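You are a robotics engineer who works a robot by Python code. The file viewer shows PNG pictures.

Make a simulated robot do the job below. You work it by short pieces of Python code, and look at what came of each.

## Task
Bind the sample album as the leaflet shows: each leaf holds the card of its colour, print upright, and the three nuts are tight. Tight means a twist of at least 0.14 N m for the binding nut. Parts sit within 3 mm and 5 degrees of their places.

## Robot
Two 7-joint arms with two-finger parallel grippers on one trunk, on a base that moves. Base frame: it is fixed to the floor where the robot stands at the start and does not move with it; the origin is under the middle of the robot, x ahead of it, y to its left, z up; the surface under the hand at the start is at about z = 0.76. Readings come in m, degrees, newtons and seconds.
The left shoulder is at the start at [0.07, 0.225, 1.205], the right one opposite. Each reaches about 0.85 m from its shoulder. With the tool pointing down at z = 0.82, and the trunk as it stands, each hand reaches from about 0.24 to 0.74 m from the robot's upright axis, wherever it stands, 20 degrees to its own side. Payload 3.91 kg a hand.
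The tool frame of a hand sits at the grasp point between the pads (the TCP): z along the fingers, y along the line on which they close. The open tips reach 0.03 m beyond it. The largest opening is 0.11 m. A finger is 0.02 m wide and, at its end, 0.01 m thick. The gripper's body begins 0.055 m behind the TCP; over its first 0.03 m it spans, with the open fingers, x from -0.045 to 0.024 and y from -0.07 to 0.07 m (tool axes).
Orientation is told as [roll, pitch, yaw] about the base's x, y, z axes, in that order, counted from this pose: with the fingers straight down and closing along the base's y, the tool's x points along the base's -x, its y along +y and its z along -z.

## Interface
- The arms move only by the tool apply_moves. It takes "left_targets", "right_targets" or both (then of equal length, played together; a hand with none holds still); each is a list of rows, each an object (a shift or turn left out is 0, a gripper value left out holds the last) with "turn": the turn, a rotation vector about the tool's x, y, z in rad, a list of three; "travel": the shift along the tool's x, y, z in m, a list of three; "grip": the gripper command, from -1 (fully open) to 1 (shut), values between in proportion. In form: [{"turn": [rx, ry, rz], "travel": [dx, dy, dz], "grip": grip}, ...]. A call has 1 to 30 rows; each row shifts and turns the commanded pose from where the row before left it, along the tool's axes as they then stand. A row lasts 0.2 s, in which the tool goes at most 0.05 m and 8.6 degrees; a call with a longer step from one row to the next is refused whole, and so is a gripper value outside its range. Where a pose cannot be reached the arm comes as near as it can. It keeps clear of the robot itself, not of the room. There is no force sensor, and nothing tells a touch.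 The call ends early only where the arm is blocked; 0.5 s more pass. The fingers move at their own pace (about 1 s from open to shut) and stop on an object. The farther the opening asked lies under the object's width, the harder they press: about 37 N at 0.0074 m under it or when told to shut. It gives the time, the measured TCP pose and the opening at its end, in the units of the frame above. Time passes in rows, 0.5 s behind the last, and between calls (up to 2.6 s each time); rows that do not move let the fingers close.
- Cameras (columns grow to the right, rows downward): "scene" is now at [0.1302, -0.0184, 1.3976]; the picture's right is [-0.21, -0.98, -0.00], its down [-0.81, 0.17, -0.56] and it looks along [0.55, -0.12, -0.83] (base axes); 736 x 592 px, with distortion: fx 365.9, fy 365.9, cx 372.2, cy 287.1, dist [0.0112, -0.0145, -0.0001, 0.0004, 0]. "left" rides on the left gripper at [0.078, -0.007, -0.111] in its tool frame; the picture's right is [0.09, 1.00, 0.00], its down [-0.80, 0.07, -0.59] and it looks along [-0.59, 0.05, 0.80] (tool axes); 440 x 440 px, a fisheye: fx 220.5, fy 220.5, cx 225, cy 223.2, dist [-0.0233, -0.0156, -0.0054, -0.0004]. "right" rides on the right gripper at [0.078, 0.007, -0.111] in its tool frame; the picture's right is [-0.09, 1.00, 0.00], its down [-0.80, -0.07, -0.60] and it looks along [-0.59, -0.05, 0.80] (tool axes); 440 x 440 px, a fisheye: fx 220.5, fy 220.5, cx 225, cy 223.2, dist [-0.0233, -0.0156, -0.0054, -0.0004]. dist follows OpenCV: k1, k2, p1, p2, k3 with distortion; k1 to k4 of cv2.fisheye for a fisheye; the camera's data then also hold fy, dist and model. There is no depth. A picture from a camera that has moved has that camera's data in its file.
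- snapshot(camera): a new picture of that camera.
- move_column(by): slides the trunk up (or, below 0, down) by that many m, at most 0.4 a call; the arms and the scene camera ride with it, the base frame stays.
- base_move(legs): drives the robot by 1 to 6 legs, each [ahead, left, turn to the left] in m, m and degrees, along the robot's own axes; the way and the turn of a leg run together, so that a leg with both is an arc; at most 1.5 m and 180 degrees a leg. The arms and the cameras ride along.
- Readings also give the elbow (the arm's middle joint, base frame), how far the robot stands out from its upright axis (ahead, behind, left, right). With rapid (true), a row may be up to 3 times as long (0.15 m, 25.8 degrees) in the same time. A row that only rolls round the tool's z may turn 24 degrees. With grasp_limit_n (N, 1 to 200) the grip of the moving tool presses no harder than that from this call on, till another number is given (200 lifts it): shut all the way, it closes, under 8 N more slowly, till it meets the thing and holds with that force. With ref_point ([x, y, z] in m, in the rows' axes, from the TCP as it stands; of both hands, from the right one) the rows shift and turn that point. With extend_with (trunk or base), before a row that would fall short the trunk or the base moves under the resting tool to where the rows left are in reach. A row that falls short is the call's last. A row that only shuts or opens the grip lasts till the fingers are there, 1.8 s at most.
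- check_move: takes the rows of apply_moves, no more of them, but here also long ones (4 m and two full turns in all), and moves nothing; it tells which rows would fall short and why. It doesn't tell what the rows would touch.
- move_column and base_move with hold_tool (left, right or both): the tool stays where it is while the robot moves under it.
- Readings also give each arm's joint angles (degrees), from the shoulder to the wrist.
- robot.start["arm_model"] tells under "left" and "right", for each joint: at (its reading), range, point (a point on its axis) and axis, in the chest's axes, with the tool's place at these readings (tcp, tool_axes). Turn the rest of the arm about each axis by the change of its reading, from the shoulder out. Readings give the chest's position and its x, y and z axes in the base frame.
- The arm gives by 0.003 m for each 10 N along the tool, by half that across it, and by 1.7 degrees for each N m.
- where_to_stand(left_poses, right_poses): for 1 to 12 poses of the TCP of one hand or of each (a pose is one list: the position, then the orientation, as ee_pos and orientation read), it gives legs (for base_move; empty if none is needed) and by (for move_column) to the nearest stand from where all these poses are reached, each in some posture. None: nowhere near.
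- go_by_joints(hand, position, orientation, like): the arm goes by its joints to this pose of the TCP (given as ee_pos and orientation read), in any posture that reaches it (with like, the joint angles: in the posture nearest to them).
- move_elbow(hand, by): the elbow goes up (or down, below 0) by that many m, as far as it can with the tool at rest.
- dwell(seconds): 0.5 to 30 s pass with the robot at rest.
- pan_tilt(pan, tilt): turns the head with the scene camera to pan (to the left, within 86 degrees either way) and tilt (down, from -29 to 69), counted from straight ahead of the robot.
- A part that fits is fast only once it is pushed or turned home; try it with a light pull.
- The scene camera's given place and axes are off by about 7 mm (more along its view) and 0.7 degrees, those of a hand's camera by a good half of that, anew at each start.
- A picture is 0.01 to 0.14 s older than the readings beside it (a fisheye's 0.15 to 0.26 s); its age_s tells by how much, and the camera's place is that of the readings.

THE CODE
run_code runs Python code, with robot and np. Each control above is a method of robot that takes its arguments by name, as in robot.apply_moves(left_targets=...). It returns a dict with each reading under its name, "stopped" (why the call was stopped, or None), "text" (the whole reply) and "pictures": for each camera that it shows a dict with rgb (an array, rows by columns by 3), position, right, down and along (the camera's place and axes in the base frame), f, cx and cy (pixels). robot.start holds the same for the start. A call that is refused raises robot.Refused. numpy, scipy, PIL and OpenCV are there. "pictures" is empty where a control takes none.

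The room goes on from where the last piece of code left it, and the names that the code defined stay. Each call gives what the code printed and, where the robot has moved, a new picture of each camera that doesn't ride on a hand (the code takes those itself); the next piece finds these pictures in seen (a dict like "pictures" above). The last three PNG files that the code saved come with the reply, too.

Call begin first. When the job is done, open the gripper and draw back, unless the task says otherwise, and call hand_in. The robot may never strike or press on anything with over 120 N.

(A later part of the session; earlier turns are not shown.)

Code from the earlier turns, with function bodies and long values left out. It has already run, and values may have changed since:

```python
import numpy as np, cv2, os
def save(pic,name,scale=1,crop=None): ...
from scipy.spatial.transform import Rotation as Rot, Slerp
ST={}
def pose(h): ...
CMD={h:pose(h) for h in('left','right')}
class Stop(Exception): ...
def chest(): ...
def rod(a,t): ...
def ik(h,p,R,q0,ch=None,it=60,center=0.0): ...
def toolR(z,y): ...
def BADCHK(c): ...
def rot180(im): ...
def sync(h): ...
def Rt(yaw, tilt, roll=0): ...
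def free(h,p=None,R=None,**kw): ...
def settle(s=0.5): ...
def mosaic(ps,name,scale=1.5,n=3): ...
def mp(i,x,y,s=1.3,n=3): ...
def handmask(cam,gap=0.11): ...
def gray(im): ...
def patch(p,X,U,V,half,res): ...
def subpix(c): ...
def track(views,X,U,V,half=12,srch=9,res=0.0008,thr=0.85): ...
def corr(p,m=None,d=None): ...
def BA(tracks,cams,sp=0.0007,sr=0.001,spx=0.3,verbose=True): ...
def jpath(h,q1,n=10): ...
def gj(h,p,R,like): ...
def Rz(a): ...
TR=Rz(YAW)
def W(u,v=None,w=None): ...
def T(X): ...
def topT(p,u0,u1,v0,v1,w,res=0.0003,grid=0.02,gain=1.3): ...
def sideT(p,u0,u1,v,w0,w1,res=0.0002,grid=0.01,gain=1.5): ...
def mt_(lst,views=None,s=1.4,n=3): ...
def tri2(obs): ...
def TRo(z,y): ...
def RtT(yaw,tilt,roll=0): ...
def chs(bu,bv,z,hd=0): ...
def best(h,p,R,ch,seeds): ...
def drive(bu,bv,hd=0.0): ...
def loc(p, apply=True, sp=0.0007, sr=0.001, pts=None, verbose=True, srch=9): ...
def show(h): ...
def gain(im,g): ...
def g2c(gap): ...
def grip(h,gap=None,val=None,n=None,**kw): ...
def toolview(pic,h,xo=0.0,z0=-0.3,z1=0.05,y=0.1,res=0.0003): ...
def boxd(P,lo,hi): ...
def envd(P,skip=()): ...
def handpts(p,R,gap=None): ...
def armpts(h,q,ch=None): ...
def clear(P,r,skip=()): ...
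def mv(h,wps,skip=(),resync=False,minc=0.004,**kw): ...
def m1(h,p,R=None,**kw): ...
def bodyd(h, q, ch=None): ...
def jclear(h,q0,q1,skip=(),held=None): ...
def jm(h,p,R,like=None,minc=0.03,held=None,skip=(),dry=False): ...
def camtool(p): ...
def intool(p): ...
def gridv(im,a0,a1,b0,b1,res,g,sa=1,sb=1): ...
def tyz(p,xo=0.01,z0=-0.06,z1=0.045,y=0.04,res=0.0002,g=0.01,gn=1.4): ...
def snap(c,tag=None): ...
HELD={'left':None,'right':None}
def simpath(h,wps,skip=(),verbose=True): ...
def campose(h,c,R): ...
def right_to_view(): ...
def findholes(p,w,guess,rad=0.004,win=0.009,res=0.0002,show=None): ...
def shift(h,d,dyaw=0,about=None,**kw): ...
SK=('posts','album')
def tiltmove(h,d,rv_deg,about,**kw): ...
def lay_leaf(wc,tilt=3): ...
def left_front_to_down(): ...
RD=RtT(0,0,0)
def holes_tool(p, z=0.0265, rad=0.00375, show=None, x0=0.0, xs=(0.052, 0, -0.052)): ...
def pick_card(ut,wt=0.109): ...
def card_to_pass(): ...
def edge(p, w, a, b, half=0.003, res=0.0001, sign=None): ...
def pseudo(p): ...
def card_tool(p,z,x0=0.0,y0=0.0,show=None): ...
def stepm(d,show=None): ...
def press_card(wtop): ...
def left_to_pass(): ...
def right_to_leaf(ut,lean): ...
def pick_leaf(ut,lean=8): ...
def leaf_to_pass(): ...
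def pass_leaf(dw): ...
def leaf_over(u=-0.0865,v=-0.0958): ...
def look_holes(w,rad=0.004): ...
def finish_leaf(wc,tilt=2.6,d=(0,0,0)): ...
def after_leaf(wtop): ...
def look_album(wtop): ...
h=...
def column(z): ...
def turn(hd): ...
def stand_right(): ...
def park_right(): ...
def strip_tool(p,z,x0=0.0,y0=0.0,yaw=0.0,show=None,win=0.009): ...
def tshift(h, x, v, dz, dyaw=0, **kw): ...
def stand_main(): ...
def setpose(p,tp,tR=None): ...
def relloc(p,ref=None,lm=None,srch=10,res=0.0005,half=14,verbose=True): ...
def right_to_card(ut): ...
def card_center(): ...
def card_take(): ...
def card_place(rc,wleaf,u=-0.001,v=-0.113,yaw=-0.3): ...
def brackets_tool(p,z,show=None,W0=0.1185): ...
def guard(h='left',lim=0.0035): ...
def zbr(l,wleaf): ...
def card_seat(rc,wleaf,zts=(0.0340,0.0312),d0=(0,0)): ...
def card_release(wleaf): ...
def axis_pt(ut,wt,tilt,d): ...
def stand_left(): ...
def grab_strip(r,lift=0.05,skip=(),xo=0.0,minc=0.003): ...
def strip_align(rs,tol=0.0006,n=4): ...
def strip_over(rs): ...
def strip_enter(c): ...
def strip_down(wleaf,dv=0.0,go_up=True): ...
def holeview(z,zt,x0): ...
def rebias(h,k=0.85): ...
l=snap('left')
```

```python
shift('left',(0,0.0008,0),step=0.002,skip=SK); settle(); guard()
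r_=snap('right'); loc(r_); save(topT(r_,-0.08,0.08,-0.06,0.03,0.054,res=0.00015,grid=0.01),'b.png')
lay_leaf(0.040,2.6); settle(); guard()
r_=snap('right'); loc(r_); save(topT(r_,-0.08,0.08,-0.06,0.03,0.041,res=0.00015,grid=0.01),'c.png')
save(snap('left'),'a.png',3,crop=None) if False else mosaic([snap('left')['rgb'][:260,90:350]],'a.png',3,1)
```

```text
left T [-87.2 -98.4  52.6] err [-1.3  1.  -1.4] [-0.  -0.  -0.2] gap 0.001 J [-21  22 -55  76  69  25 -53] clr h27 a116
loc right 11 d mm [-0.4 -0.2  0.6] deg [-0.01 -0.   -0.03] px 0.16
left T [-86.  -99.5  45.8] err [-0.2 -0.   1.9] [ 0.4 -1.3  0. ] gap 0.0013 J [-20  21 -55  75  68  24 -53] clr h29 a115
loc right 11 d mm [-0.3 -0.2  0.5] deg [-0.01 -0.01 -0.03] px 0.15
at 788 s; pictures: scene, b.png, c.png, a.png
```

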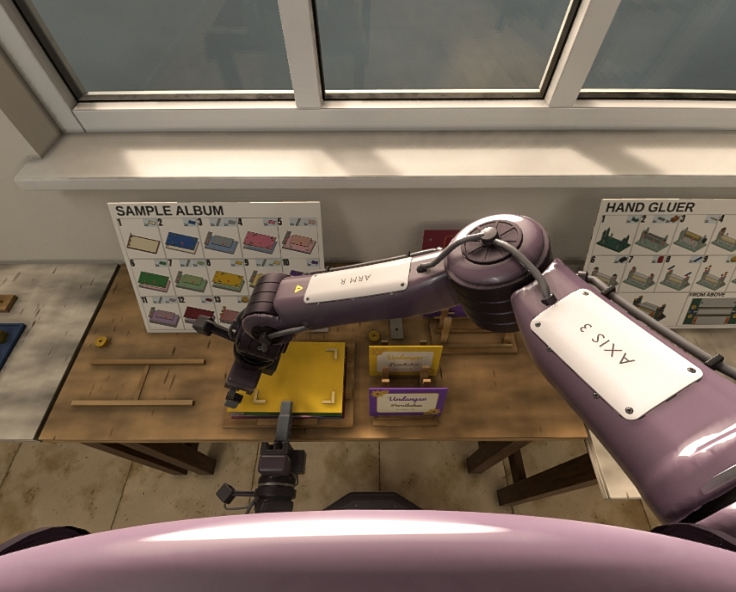

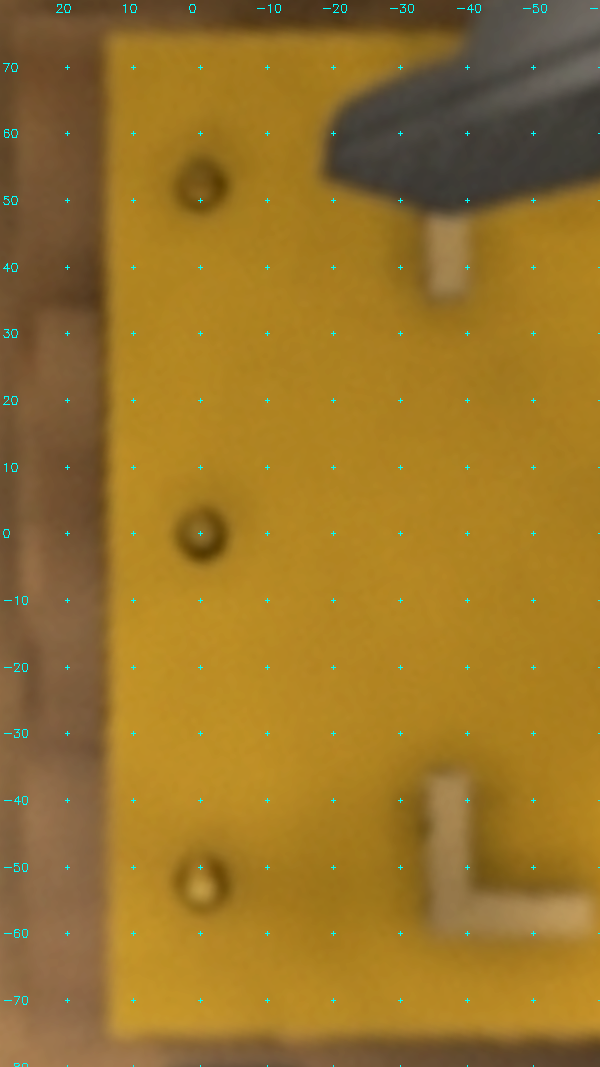

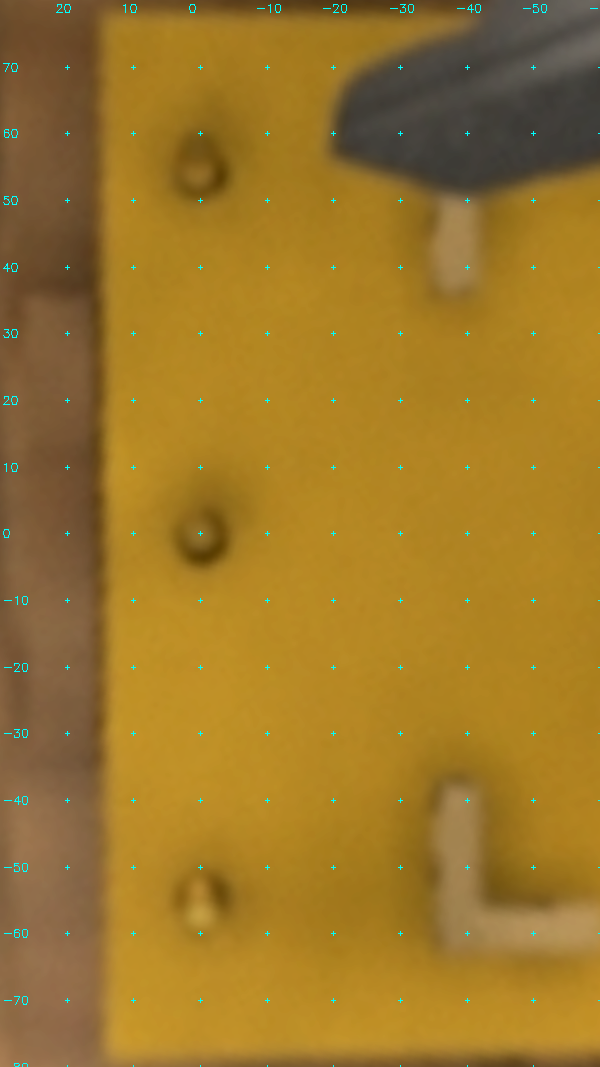

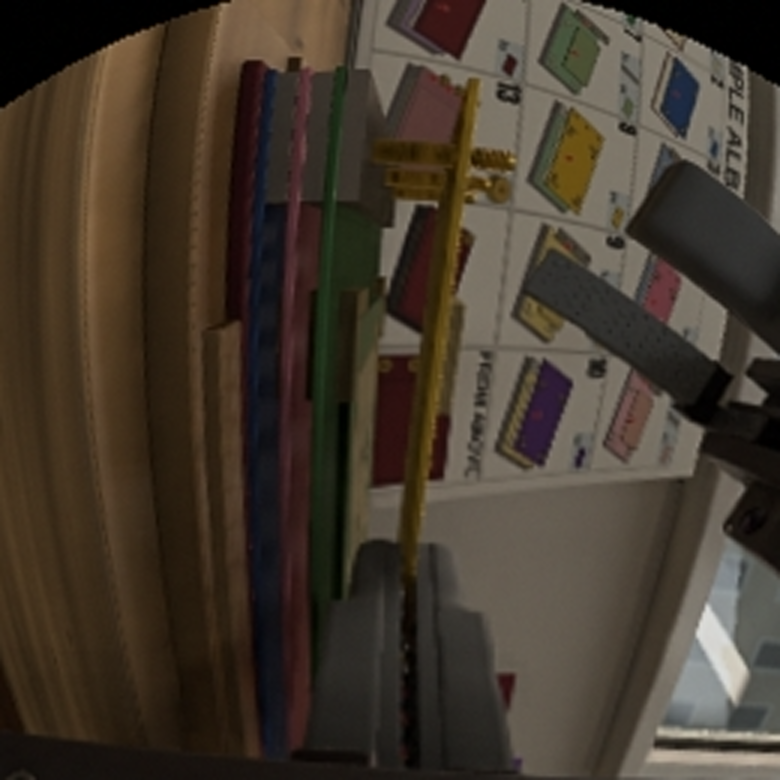

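```python
def errs(h):
    p,R=pose(h); cp,cR=CMD[h]; return (p-cp)@TR*1e3, np.degrees(Rot.from_matrix(R@cR.T).as_rotvec()@TR)
def wiggle(h,pts,done,**kw):
    cur=np.zeros(2)
    for q in pts:
        q=np.array(q,float)*1e-3; d=q-cur; cur=q
        shift(h,(d[0],d[1],0),step=0.001,skip=SK,minc=-1); guard(h,0.005)
        if done(*errs(h)): print('free at',q); return True
    return False
ok=wiggle('left',[(0.6,0.6),(0.6,-0.3),(-0.4,-0.3),(-0.4,0.8),(0,0.3)],lambda e,r: abs(r[1])<0.5)
mosaic([snap('left')['rgb'][:260,90:350]],'a.png',3,1)
```

```text
left T [-84.7 -98.5  42.6] err [ 0.5  0.4 -1.3] [-0.3 -0.   0. ] gap 0.0014 J [-21  22 -55  75  67  23 -53] clr h28 a114
free at [0.0006 0.0006]
at 789 s; pictures: scene, a.png
```

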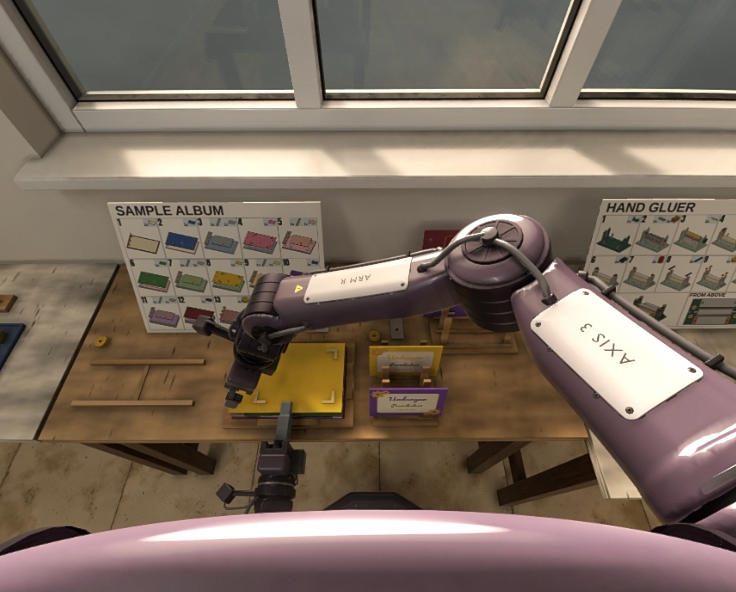

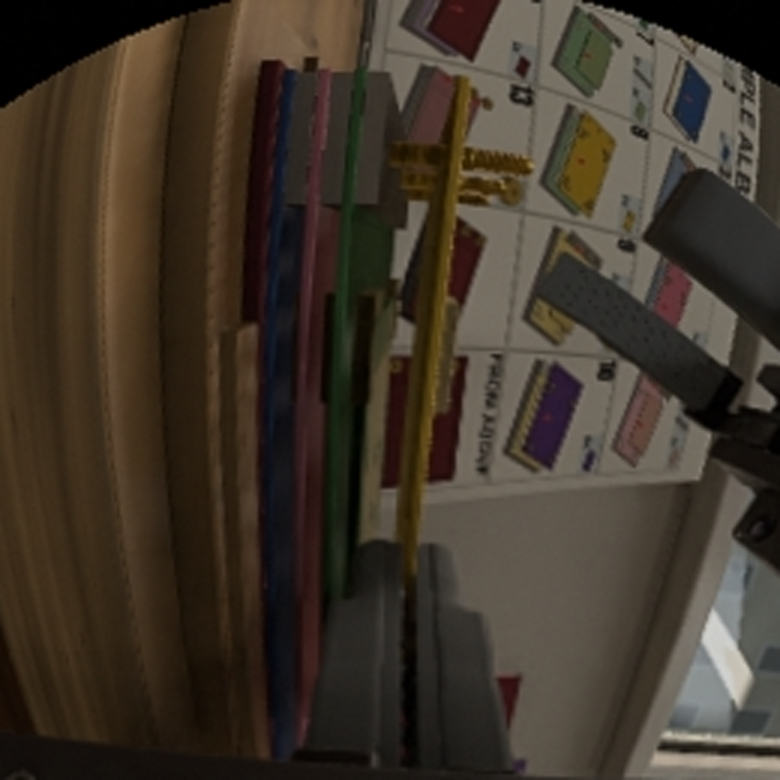

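```python
def release_leaf():
    l0=snap('left'); grip('left',0.006,n=2); HELD['left']=None
    shift('left',(-0.03,0,0.0),step=0.01,skip=SK)
    l2=snap('left'); mosaic([l0['rgb'][:260,90:350],l2['rgb'][:260,90:350]],'a.png',3,2)
release_leaf()
r_=snap('right'); loc(r_); save(topT(r_,-0.08,0.08,-0.06,0.03,0.033,res=0.00015,grid=0.01),'c.png')
```

```text
left gap 0.0063 None
left T [-117.   -99.    43.1] err [-1.8 -0.2 -0.8] [-0.3 -0.  -0.1] gap 0.0061 J [-24  22 -56  76  69  26 -52] clr h27 a143
loc right 11 d mm [-0.5 -0.3  0.7] deg [-0.    0.   -0.02] px 0.15
at 791 s; pictures: scene, a.png, c.png
```

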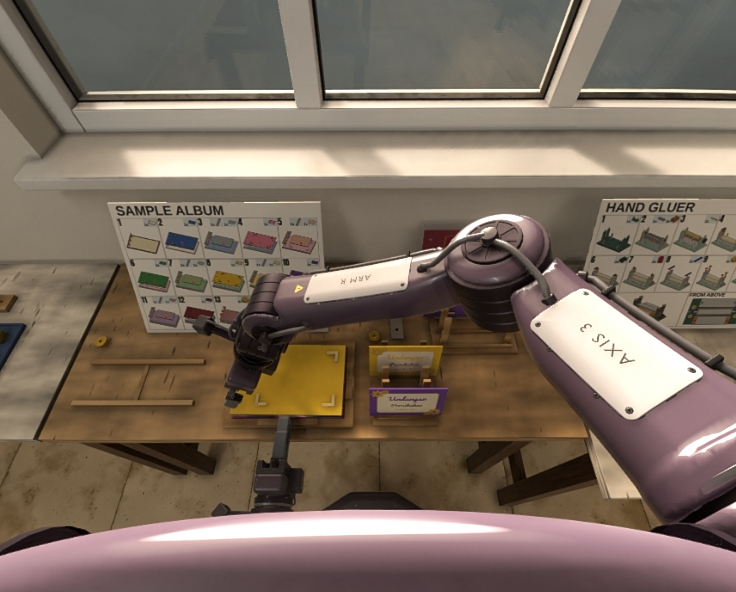

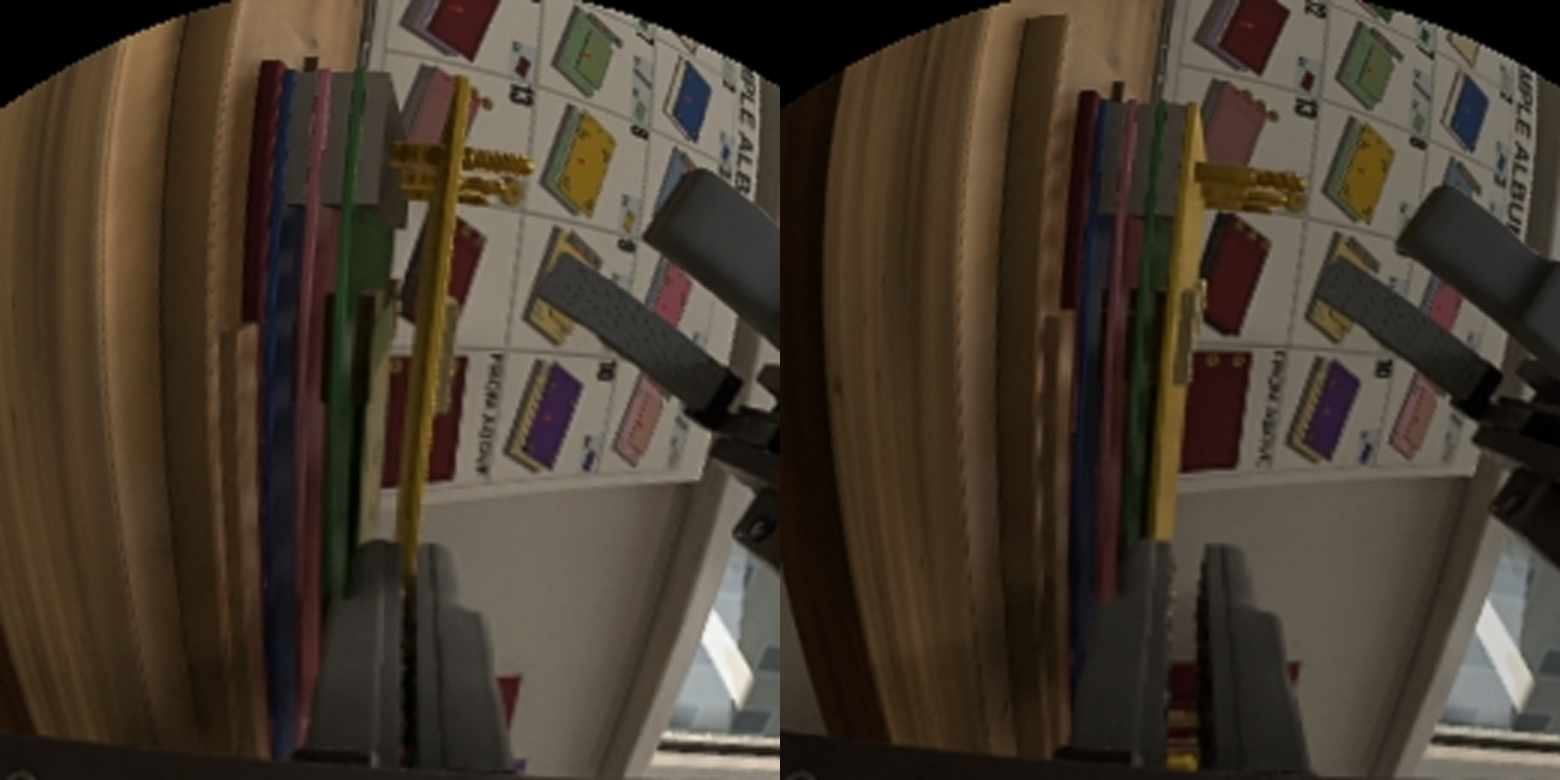

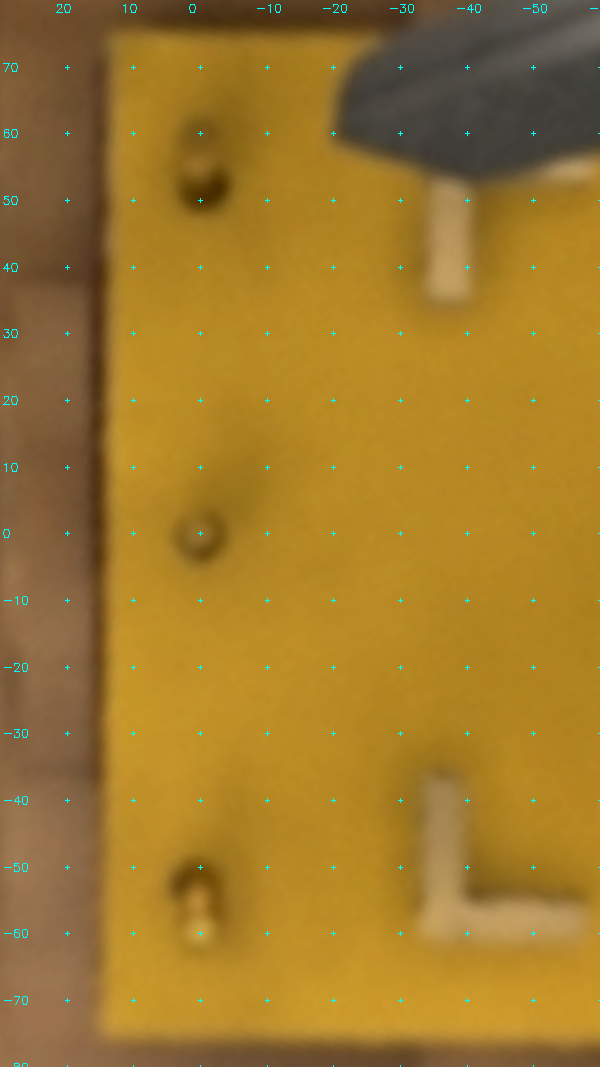

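```python
after_leaf(0.033)
```

```text
right T [ -30.6 -381.5  270.4] err [-0.6 -1.5  0.4] [0.5 0.1 0. ] gap 0.1098 J [ 100   42 -106  128  -73  -10  -24] clr h42 a292
left T [-125.1 -100.7  161.9] err [ 0.1 -1.8 -2. ] [-0.2 -0.  -0.1] gap 0.0061 J [-33  37 -58 109  70  18 -69] clr h44 a209
left gap 0.1098 None
left T [-29.5 -80.2 190.1] err [ 0.5 -0.2  0.1] [ 0.1  0.  -0.2] gap 0.1098 J [ 21  68 -44 126 -58 -25 -51] clr h82 a246
left T [-11.  -99.5 113.1] err [-1.   0.5 -1.9] [-0.4  0.1 -0.3] gap 0.1098 J [ 30  45 -57 110 -74 -53 -44] clr h41 a186
loc left 3 d mm [ 0.5 -0.5  0.6] deg [-0.02 -0.02  0.01] px 0.27
at 803 s; pictures: scene, b.png
```

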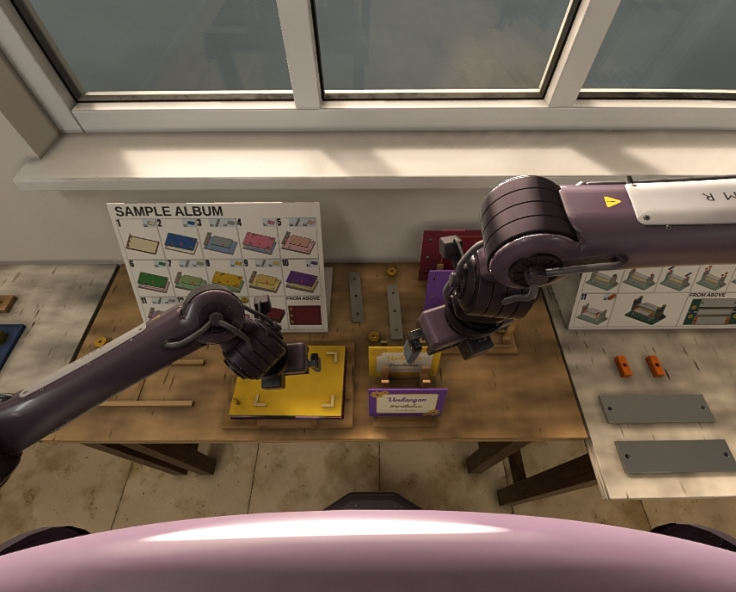

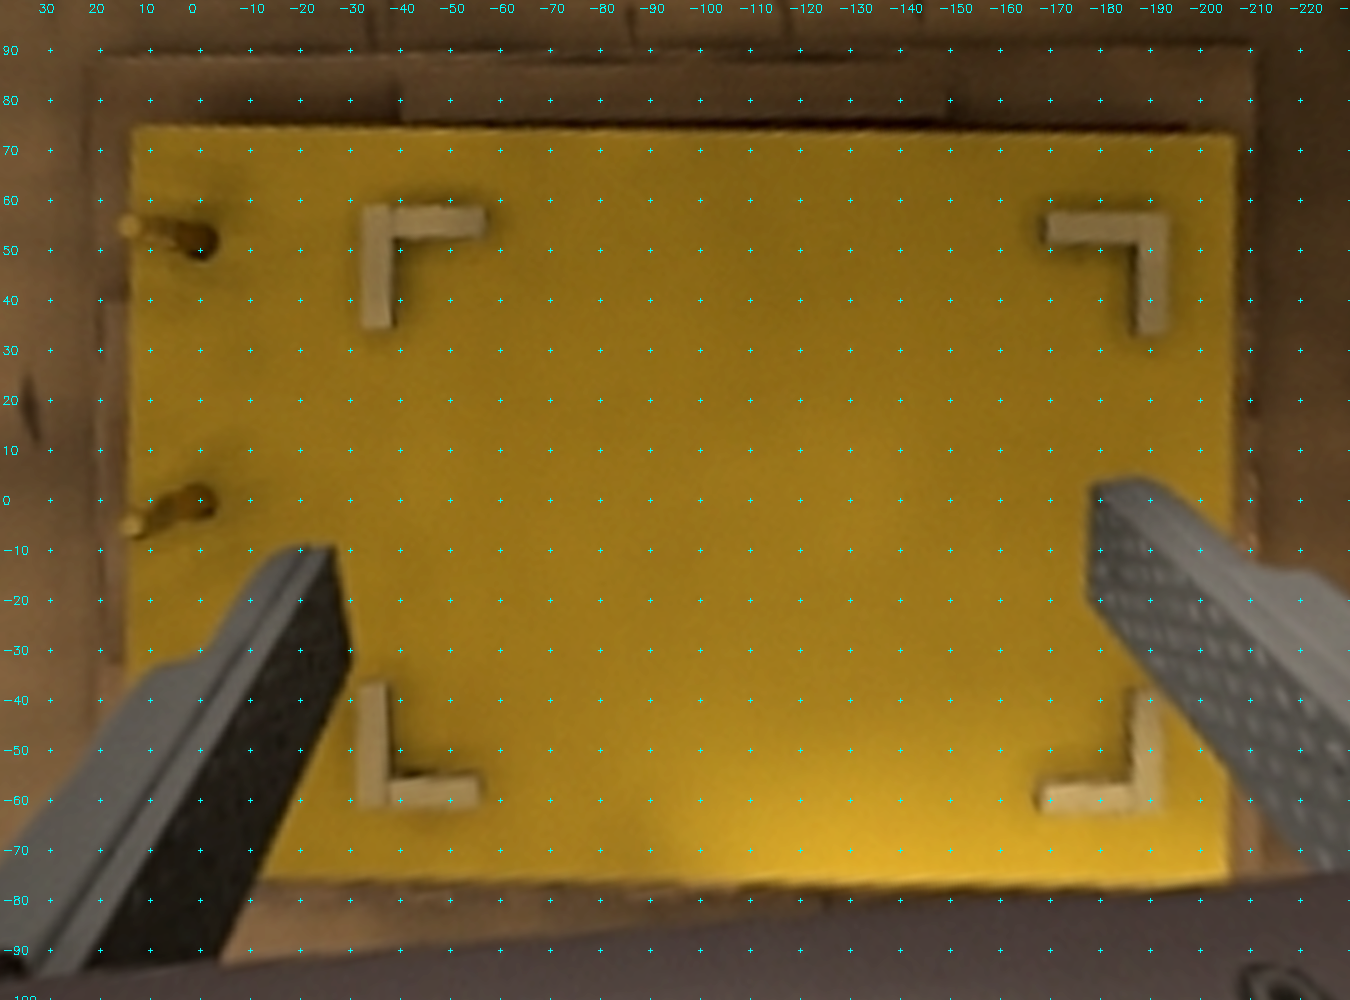

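```python
stand_right(); rebias('left'); rebias('right')
```

```text
right T [ -41.4 -559.7  339.4] err [-1.4  0.3 -0.6] [ 0.5  0.2 -0.1] gap 0.1098 J [  97   94 -101  116  -67   40  -51] clr h140 a316
left T [ -10.9 -138.8  292.3] err [-0.9  1.2  2.3] [ 0.2 -0.1 -0. ] gap 0.1098 J [ 61  60 -64 132 -75 -17 -37] clr h56 a333
base [-0.4109 -0.2731] -25.28 None
chest z 1.2209
left T [   7.9 -323.8  193. ] elbow [-0.01  0.07  0.39] J [60.6, 59.9, -63.4, 131.3, -75.1, -17.4, -37.5]
right T [-201.7 -689.4  240.8] elbow [-0.57 -0.77  0.46] J [103.6, 94.3, -106.2, 115.8, -67.8, 39.4, -50.9]
rebias left [-0.2  1.  -0. ]
rebias right [ 0.3 -1.  -1.1]
at 812 s; pictures: scene
```

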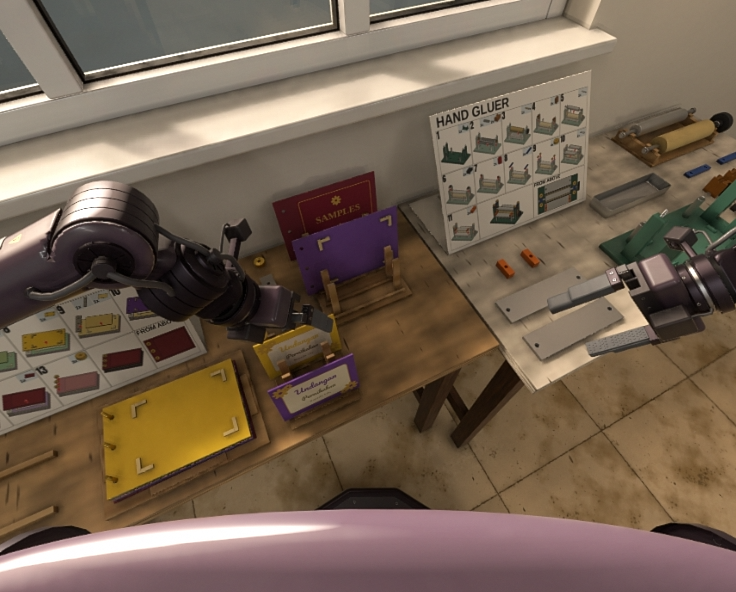

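```python
def hclr(p,R,gap,skip=('table',)):
    P,r=handpts(W(*p),R,gap); d=envd(P,skip); return {k:round((v-r).min()*1e3) for k,v in d.items() if (v-r).min()<0.04}
ch=chest(); q0=np.array(ST['left_joint angles'])
def opt(name,p,R,gap,skip=('table',)):
    q,e,mg=ik('left',W(*p),R,q0,ch,center=0.1,it=60)
    a=clear(*armpts('left',q,ch))
    print(name,hclr(p,R,gap,skip),'ik %.4f mg %.0f'%(e,mg),np.round(q).astype(int),'arm %.0f %s'%(a[0]*1e3,a[1]))
opt('#4',(0.179,-0.320,0.031),RtT(2,0,0),0.044)
opt('#4 xo26',(0.153,-0.321,0.031),RtT(2,0,0),0.044)
opt('#3',(0.197,-0.228,0.031),RtT(4,0,0),0.044)
opt('#3 near end tilt20',(0.155,-0.231,0.030),RtT(4,20,0),0.044)
opt('#3 near end tilt30',(0.15,-0.231,0.030),RtT(4,30,0),0.044)
opt('#3 drag',(0.215,-0.226,0.033),RtT(-90,0,0),0.0)
opt('#3 after',(0.19,-0.26,0.031),RtT(0,0,0),0.044)
```

```text
#4 {'leaves': 2, 'lrack': 11} ik 0.0000 mg 12 [ 74  29 -96  64 -72  -6 -29] arm 32 leaves
#4 xo26 {'cards': 36, 'leaves': 2, 'lrack': 10} ik 0.0000 mg 13 [ 75  32 -98  71 -71  -7 -23] arm 31 leaves
#3 {'wall': 37, 'leaflet': -6} ik 0.0000 mg 13 [ 72  43 -93  70 -71  -7 -34] arm 13 leaflet
#3 near end tilt20 {'cards': 15, 'leaflet': 12} ik 0.0000 mg 19 [ 56  52 -79  96 -65 -40 -27] arm 46 cards
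#3 near end tilt30 {'cards': 0, 'leaflet': 24} ik 0.0000 mg 27 [ 46  54 -73 102 -57 -55 -33] arm 29 cards
#3 drag {'leaflet': 11} ik 0.0000 mg 16 [  78   40 -103   66  -68    0 -128] arm 4 leaflet
#3 after {'leaflet': 28} ik 0.0000 mg 13 [ 73  39 -95  69 -71  -7 -35] arm 43 sill
at 812 s; pictures: none, as the robot has not moved
```

```python
grip('left',0.044,n=1)
Rt=RtT(4,18,0)
mv('left',[(W(0.09,-0.27,0.18),RtT(-20,18,-10)),(W(0.135,-0.235,0.11),Rt)],step=0.02,dstep=6,minc=0.01)
m1('left',(0.146,-0.231,0.065),Rt,step=0.015,minc=0.008); settle()
l=snap('left'); save(l,'a.png',2); save(topT(l,0.08,0.33,-0.37,-0.17,0.004,res=0.00025,grid=0.01),'b.png')
h=findholes(l,0.004,[(0.275,-0.2225),(0.223,-0.226),(0.171,-0.2296)],rad=0.00375,show='c.png',win=0.009); print(h)
```

```text
left gap 0.0434 None
Traceback (most recent call last):
  File "code125", line 3, in <module>
    mv('left',[(W(0.09,-0.27,0.18),RtT(-20,18,-10)),(W(0.135,-0.235,0.11),Rt)],step=0.02,dstep=6,minc=0.01)
                                   ~~~^^^^^^^^^^^^
  File "code22", line 3, in RtT
    def RtT(yaw,tilt,roll=0): return Rt(yaw+YAW,tilt,roll)
                                     ~~^^^^^^^^^^^^^^^^^^^
TypeError: 'numpy.ndarray' object is not callable
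at 814 s; pictures: scene
```

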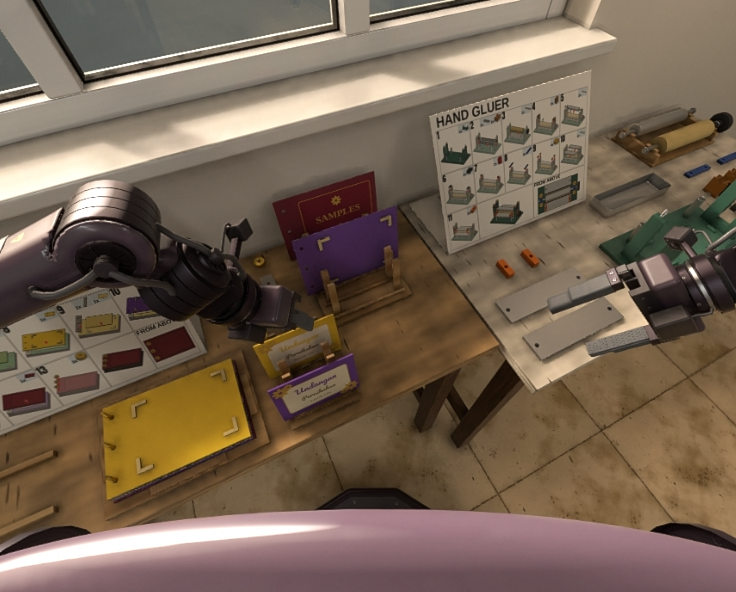

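```python
import linecache,re
Rchk=Rt.copy()
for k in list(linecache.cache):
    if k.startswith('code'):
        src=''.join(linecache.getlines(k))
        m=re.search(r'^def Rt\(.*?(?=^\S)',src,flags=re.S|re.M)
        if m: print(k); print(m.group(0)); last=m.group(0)
exec(last)
print(np.abs(RtT(4,18,0)-Rchk).max(), np.abs(RtT(0,0,0)-RD).max())
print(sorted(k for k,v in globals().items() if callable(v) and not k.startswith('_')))
```

```text
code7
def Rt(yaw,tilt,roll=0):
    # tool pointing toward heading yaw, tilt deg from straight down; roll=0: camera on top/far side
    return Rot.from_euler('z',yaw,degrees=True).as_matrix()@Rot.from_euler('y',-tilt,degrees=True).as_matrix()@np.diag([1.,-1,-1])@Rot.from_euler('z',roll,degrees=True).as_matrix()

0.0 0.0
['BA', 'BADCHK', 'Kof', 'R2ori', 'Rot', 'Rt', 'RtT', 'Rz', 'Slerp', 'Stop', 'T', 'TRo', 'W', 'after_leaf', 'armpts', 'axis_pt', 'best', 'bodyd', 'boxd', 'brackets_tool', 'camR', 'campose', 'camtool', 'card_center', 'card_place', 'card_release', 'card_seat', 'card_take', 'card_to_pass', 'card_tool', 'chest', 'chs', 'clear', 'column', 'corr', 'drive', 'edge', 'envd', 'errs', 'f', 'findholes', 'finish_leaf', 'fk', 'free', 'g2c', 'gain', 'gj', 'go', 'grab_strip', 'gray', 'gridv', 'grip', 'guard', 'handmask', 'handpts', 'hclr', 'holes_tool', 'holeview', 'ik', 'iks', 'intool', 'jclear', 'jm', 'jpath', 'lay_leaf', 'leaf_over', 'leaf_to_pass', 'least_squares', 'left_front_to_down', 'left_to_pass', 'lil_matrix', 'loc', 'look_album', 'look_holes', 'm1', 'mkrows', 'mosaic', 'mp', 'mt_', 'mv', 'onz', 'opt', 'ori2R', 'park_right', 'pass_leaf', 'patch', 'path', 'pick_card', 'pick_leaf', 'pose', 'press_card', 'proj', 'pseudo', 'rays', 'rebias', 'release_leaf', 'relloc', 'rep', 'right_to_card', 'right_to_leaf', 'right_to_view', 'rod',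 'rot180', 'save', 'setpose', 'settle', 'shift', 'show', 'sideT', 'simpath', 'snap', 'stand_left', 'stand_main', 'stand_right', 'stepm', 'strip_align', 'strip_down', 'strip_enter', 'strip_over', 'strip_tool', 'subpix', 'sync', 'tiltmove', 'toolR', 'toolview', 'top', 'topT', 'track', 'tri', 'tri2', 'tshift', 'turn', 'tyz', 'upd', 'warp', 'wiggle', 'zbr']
at 814 s; pictures: none, as the robot has not moved
```

```python
R18=RtT(4,18,0)
mv('left',[(W(0.09,-0.27,0.18),RtT(-20,18,-10)),(W(0.135,-0.235,0.11),R18)],step=0.02,dstep=6,minc=0.01)
m1('left',(0.146,-0.231,0.065),R18,step=0.015,minc=0.008); settle()
l=snap('left'); save(l,'a.png',2); save(topT(l,0.08,0.33,-0.37,-0.17,0.004,res=0.00025,grid=0.01),'b.png')
hs=findholes(l,0.004,[(0.275,-0.2225),(0.223,-0.226),(0.171,-0.2296)],rad=0.00375,show='c.png',win=0.009); print(hs)
```

```text
left T [ 132.5 -235.3  108.9] err [-2.5 -0.3 -1.1] [ 0.1  0.2 -0.1] gap 0.0434 J [  85   54 -103  109  -72  -26   -8] clr h35 a125
left T [ 144.2 -231.1   63.2] err [-1.8 -0.1 -1.8] [ 0.1  0.2 -0.2] gap 0.0434 J [  80   53 -105  103  -64  -28  -14] clr h17 a83
[[ 0.2738 -0.2208]
 [ 0.2221 -0.226 ]
 [ 0.1705 -0.2308]]
at 819 s; pictures: scene, a.png, b.png, c.png
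```

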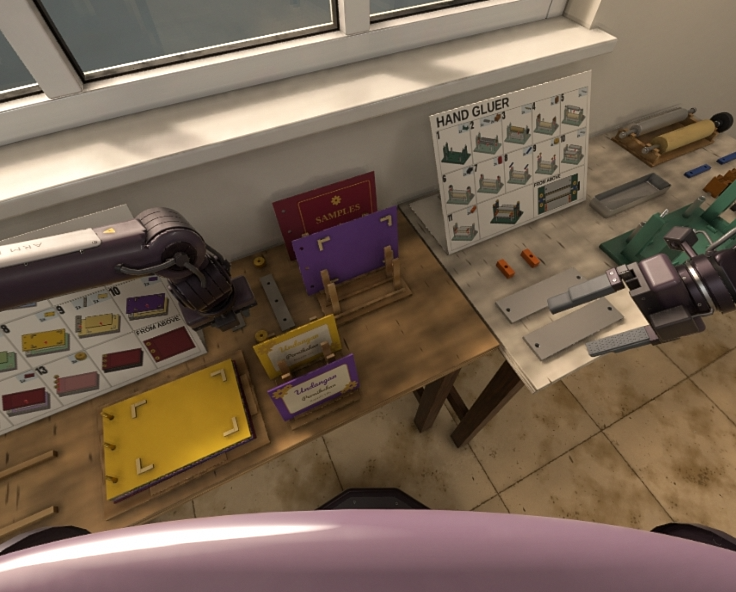

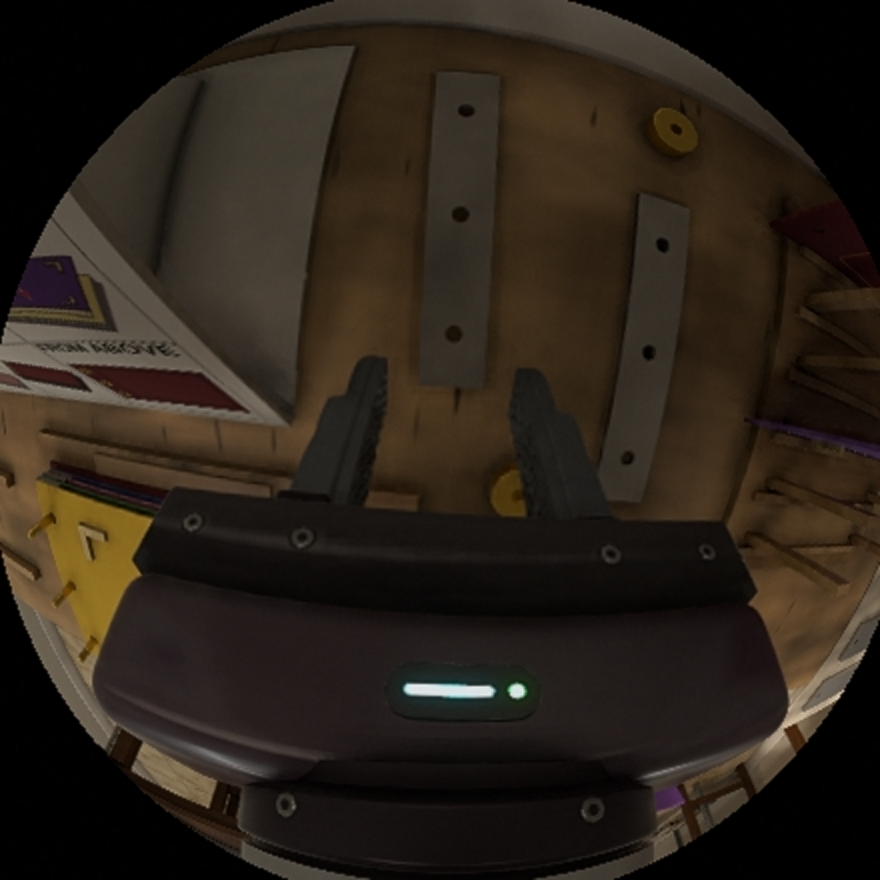

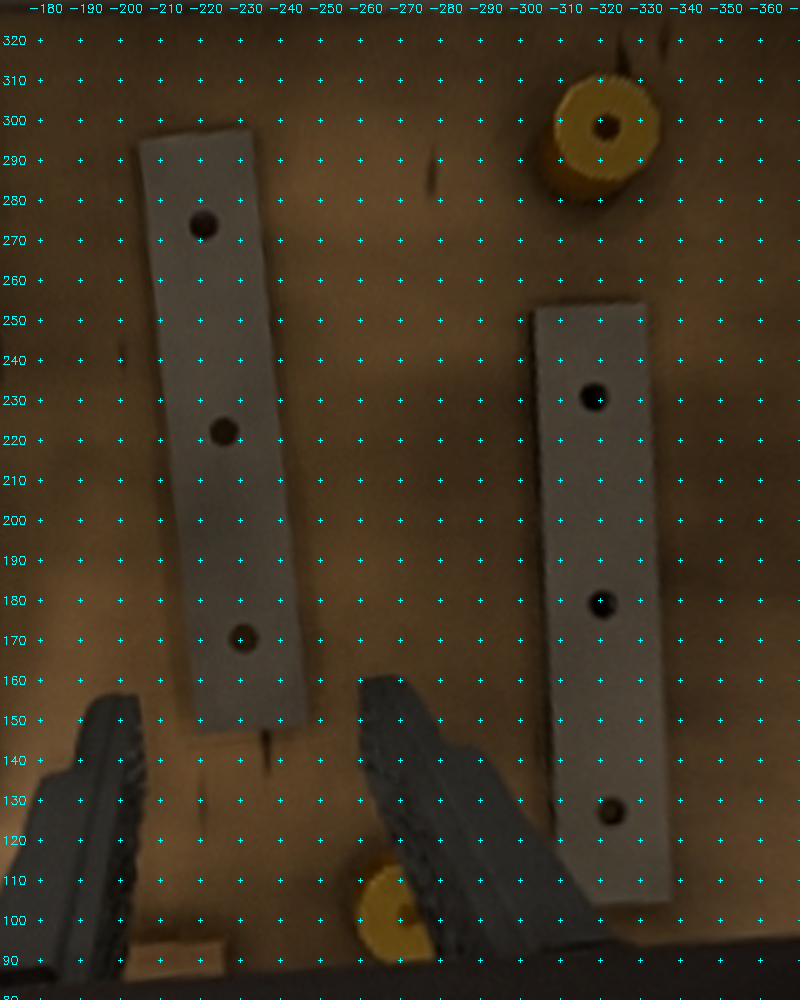

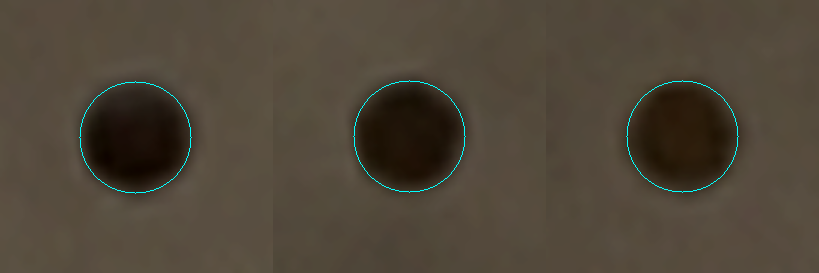

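```python
rebias('left')
R18=RtT(5.5,18,0)
m1('left',(0.156,-0.2322,0.040),R18,step=0.008,skip=('table',),minc=0.005)
m1('left',(0.156,-0.2322,0.0328),R18,step=0.003,skip=('table',),minc=0.005); settle(); guard()
grip('left',val=1,n=3,grasp_limit_n=15)
l=snap('left'); save(l,'a.png',1.5)
if not 0.024<ST['left_finger_gap']<0.030: raise Stop('no pinch')
m1('left',(0.148,-0.262,0.0332),RtT(0,18,0),step=0.005,dstep=1.5,skip=('table',),minc=0.005)
grip('left',0.044,n=2,grasp_limit_n=200)
m1('left',(0.148,-0.262,0.062),RtT(0,18,0),step=0.01,skip=('table',),minc=0.005)
l=snap('left'); save(topT(l,0.08,0.33,-0.37,-0.17,0.004,res=0.00025,grid=0.01),'b.png')
```

```text
rebias left [-1.2 -0.6 -1.2]
left T [ 155.7 -232.3   39.6] err [-0.3 -0.1 -0.4] [ 0.  -0.2 -0.1] gap 0.0434 J [  79   51 -107   98  -61  -28  -15] clr h16 a60
left T [ 156.8 -231.7   33.8] err [0.8 0.5 1. ] [ 0.  -0.2 -0.1] gap 0.0434 J [  78   50 -108   97  -59  -28  -16] clr h12 a54
left gap 0.027 None
left T [ 147.7 -264.    34. ] err [-0.3 -2.   0.8] [ 0.2 -0.2  0.2] gap 0.027 J [  78   46 -107   97  -60  -28  -18] clr h9 a50
left gap 0.0439 None
left T [ 150.4 -261.2   62.8] err [2.4 0.8 0.8] [ 0.2 -0.2  0.2] gap 0.0439 J [  81   48 -105  100  -64  -27  -16] clr h11 a79
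at 828 s; pictures: scene, a.png, b.png
```

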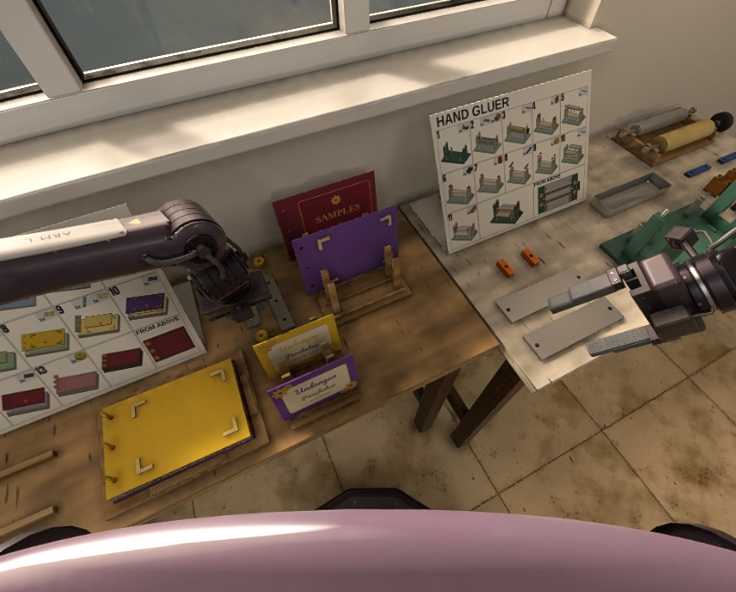

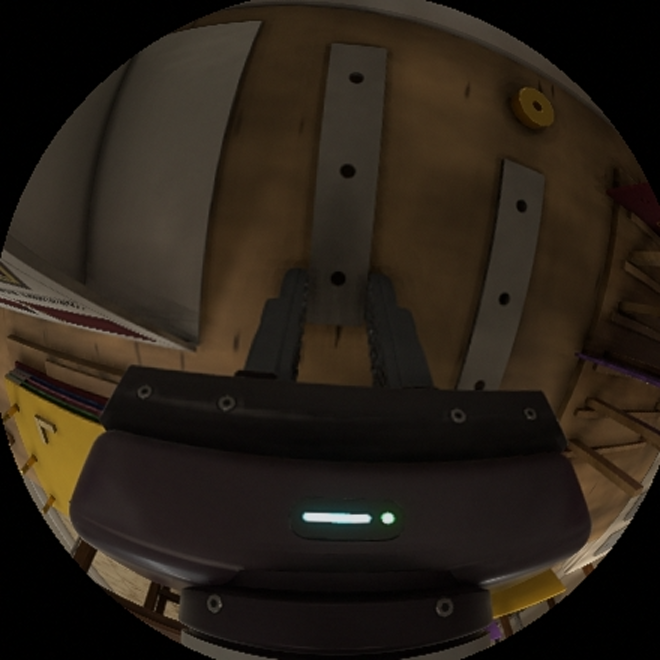

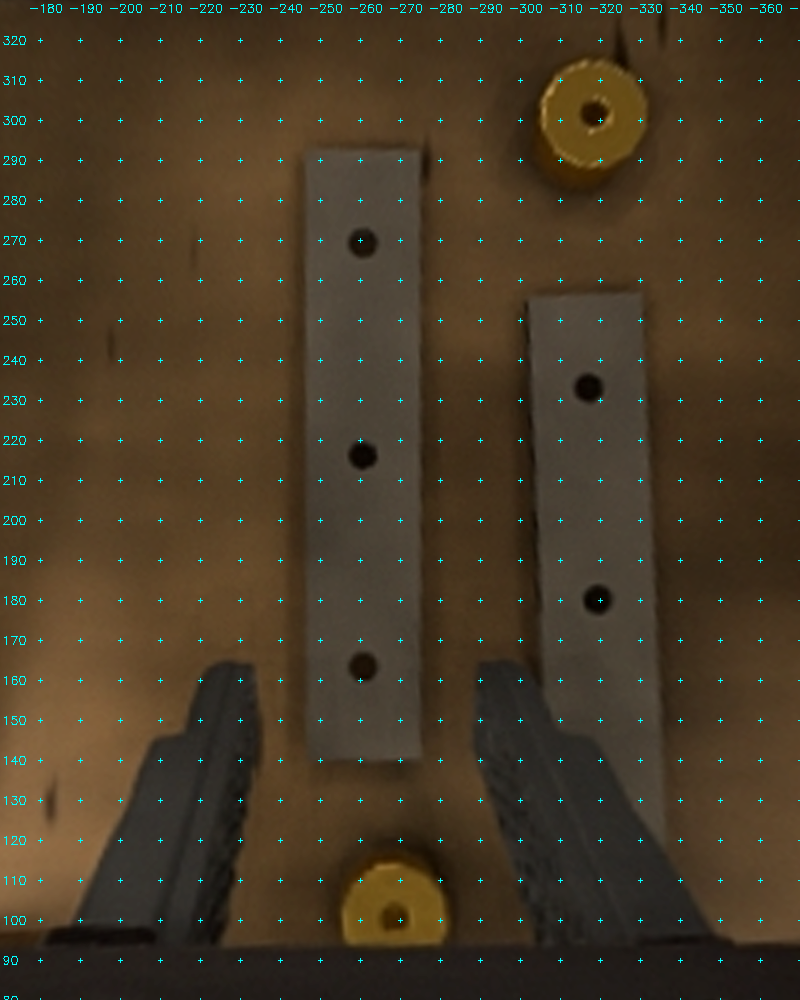

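```python
q0=np.array(ST['left_joint angles']); ch=chest()
for u in (0.215,0.203,0.19):
    opt('u%.3f'%u,(u,-0.2615,0.031),RD,0.044); opt('   hover',(u,-0.2615,0.08),RD,0.044)
xo=0.015
mv('left',[(W(0.17,-0.2615,0.075),RtT(0,9,0)),(W(0.215-xo,-0.2615,0.06),RD)],step=0.012,dstep=4,minc=0.01); settle()
l=snap('left'); r=strip_tool(l,0.056,x0=xo,show='c.png'); save(l,'a.png',1.5)
```

```text
u0.215 {'wall': 19, 'leaflet': 30} ik 0.0000 mg 16 [  78   35 -102   62  -68    0  -36] arm 25 sill
   hover {'wall': 19, 'leaflet': 30} ik 0.0000 mg 13 [  86   37 -107   68  -71    4  -32] arm 23 sill
u0.203 {'wall': 31, 'leaflet': 29} ik 0.0000 mg 16 [  78   36 -102   66  -68   -1  -34] arm 36 sill
   hover {'wall': 31, 'leaflet': 29} ik 0.0000 mg 13 [  86   38 -107   72  -71    3  -30] arm 35 sill
u0.190 {'leaflet': 30} ik 0.0000 mg 16 [  78   38 -102   70  -68   -3  -32] arm 45 leaflet
   hover {'leaflet': 30} ik 0.0000 mg 13 [  86   40 -107   76  -71    2  -28] arm 48 sill
left T [ 200.7 -260.2   60.3] err [0.7 1.3 0.3] [ 0.1  0.3 -0.1] gap 0.0439 J [  81   39 -103   72  -70   -1  -32] clr h29 a41
strip in tool: x 13.52 v -1.74 ztop 57.36 yaw -0.11 midres [-0.   -0.01]
at 830 s; pictures: scene, c.png, a.png
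```

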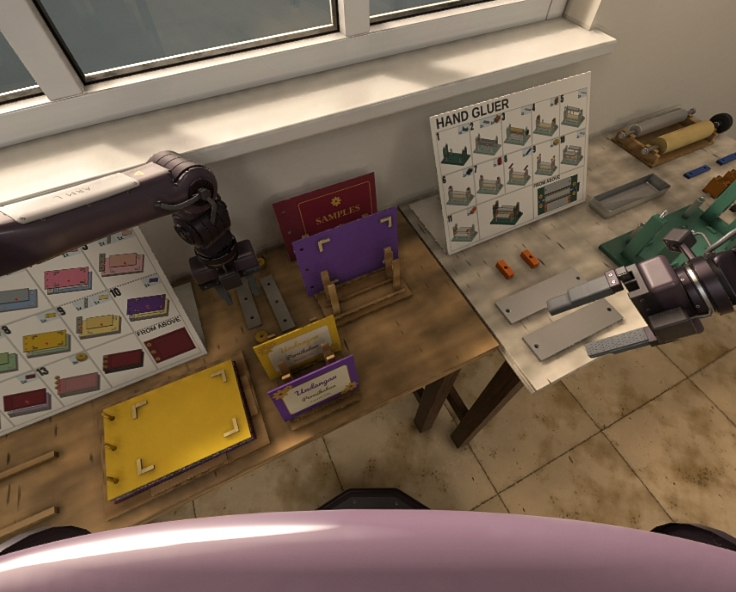

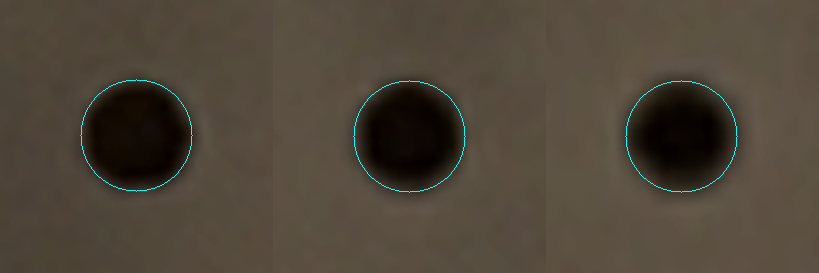

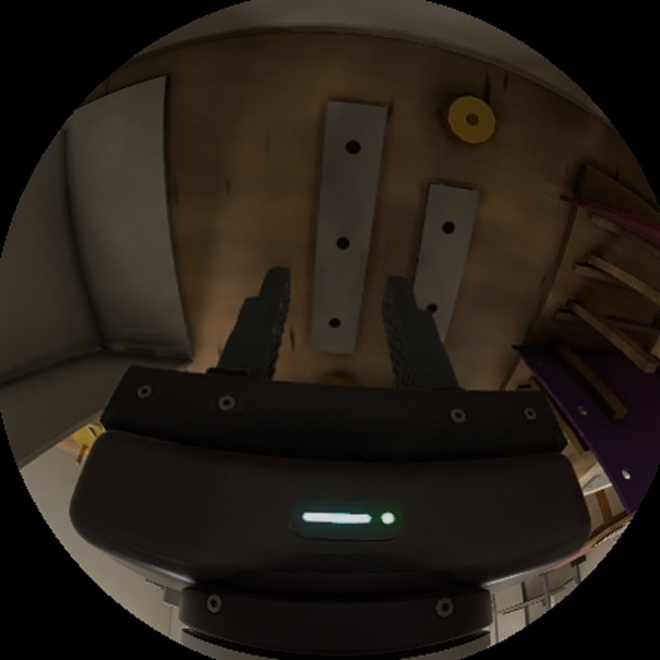

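```python
xo=0.010
rs=grab_strip(r,xo=xo,lift=0.05)
print(rs)
```

```text
left T [ 205.5 -262.1   33.4] err [ 2.   1.2 -0.2] [0.  0.2 0. ] gap 0.0439 J [  79   37 -104   67  -67    0  -34] clr h30 a36
strip in tool: x 9.30 v 0.32 ztop 30.41 yaw -0.06 midres [-0.07 -0.07]
left T [ 204.8 -262.    29.6] err [ 2.   0.9 -0.2] [-0.1  0.1  0.1] gap 0.0439 J [  78   37 -104   67  -67   -1  -34] clr h31 a37
strip in tool: x 9.96 v -0.19 ztop 26.40 yaw -0.11 midres [ 0.06 -0.08]
left gap 0.0267 None
left T [ 203.9 -261.4   79.9] err [1.1 1.5 0.1] [0.  0.1 0.1] gap 0.0267 J [  83   40 -102   72  -73    0  -32] clr h31 a37
strip in tool: x 9.52 v -0.06 ztop 26.38 yaw -0.12 midres [-0.04 -0.11]
(np.float64(0.009515827515883956), np.float64(-6.22974059478612e-05), np.float64(0.02638322481043978), np.float64(-0.12199900611052697))
at 836 s; pictures: scene, c.png, a.png
```

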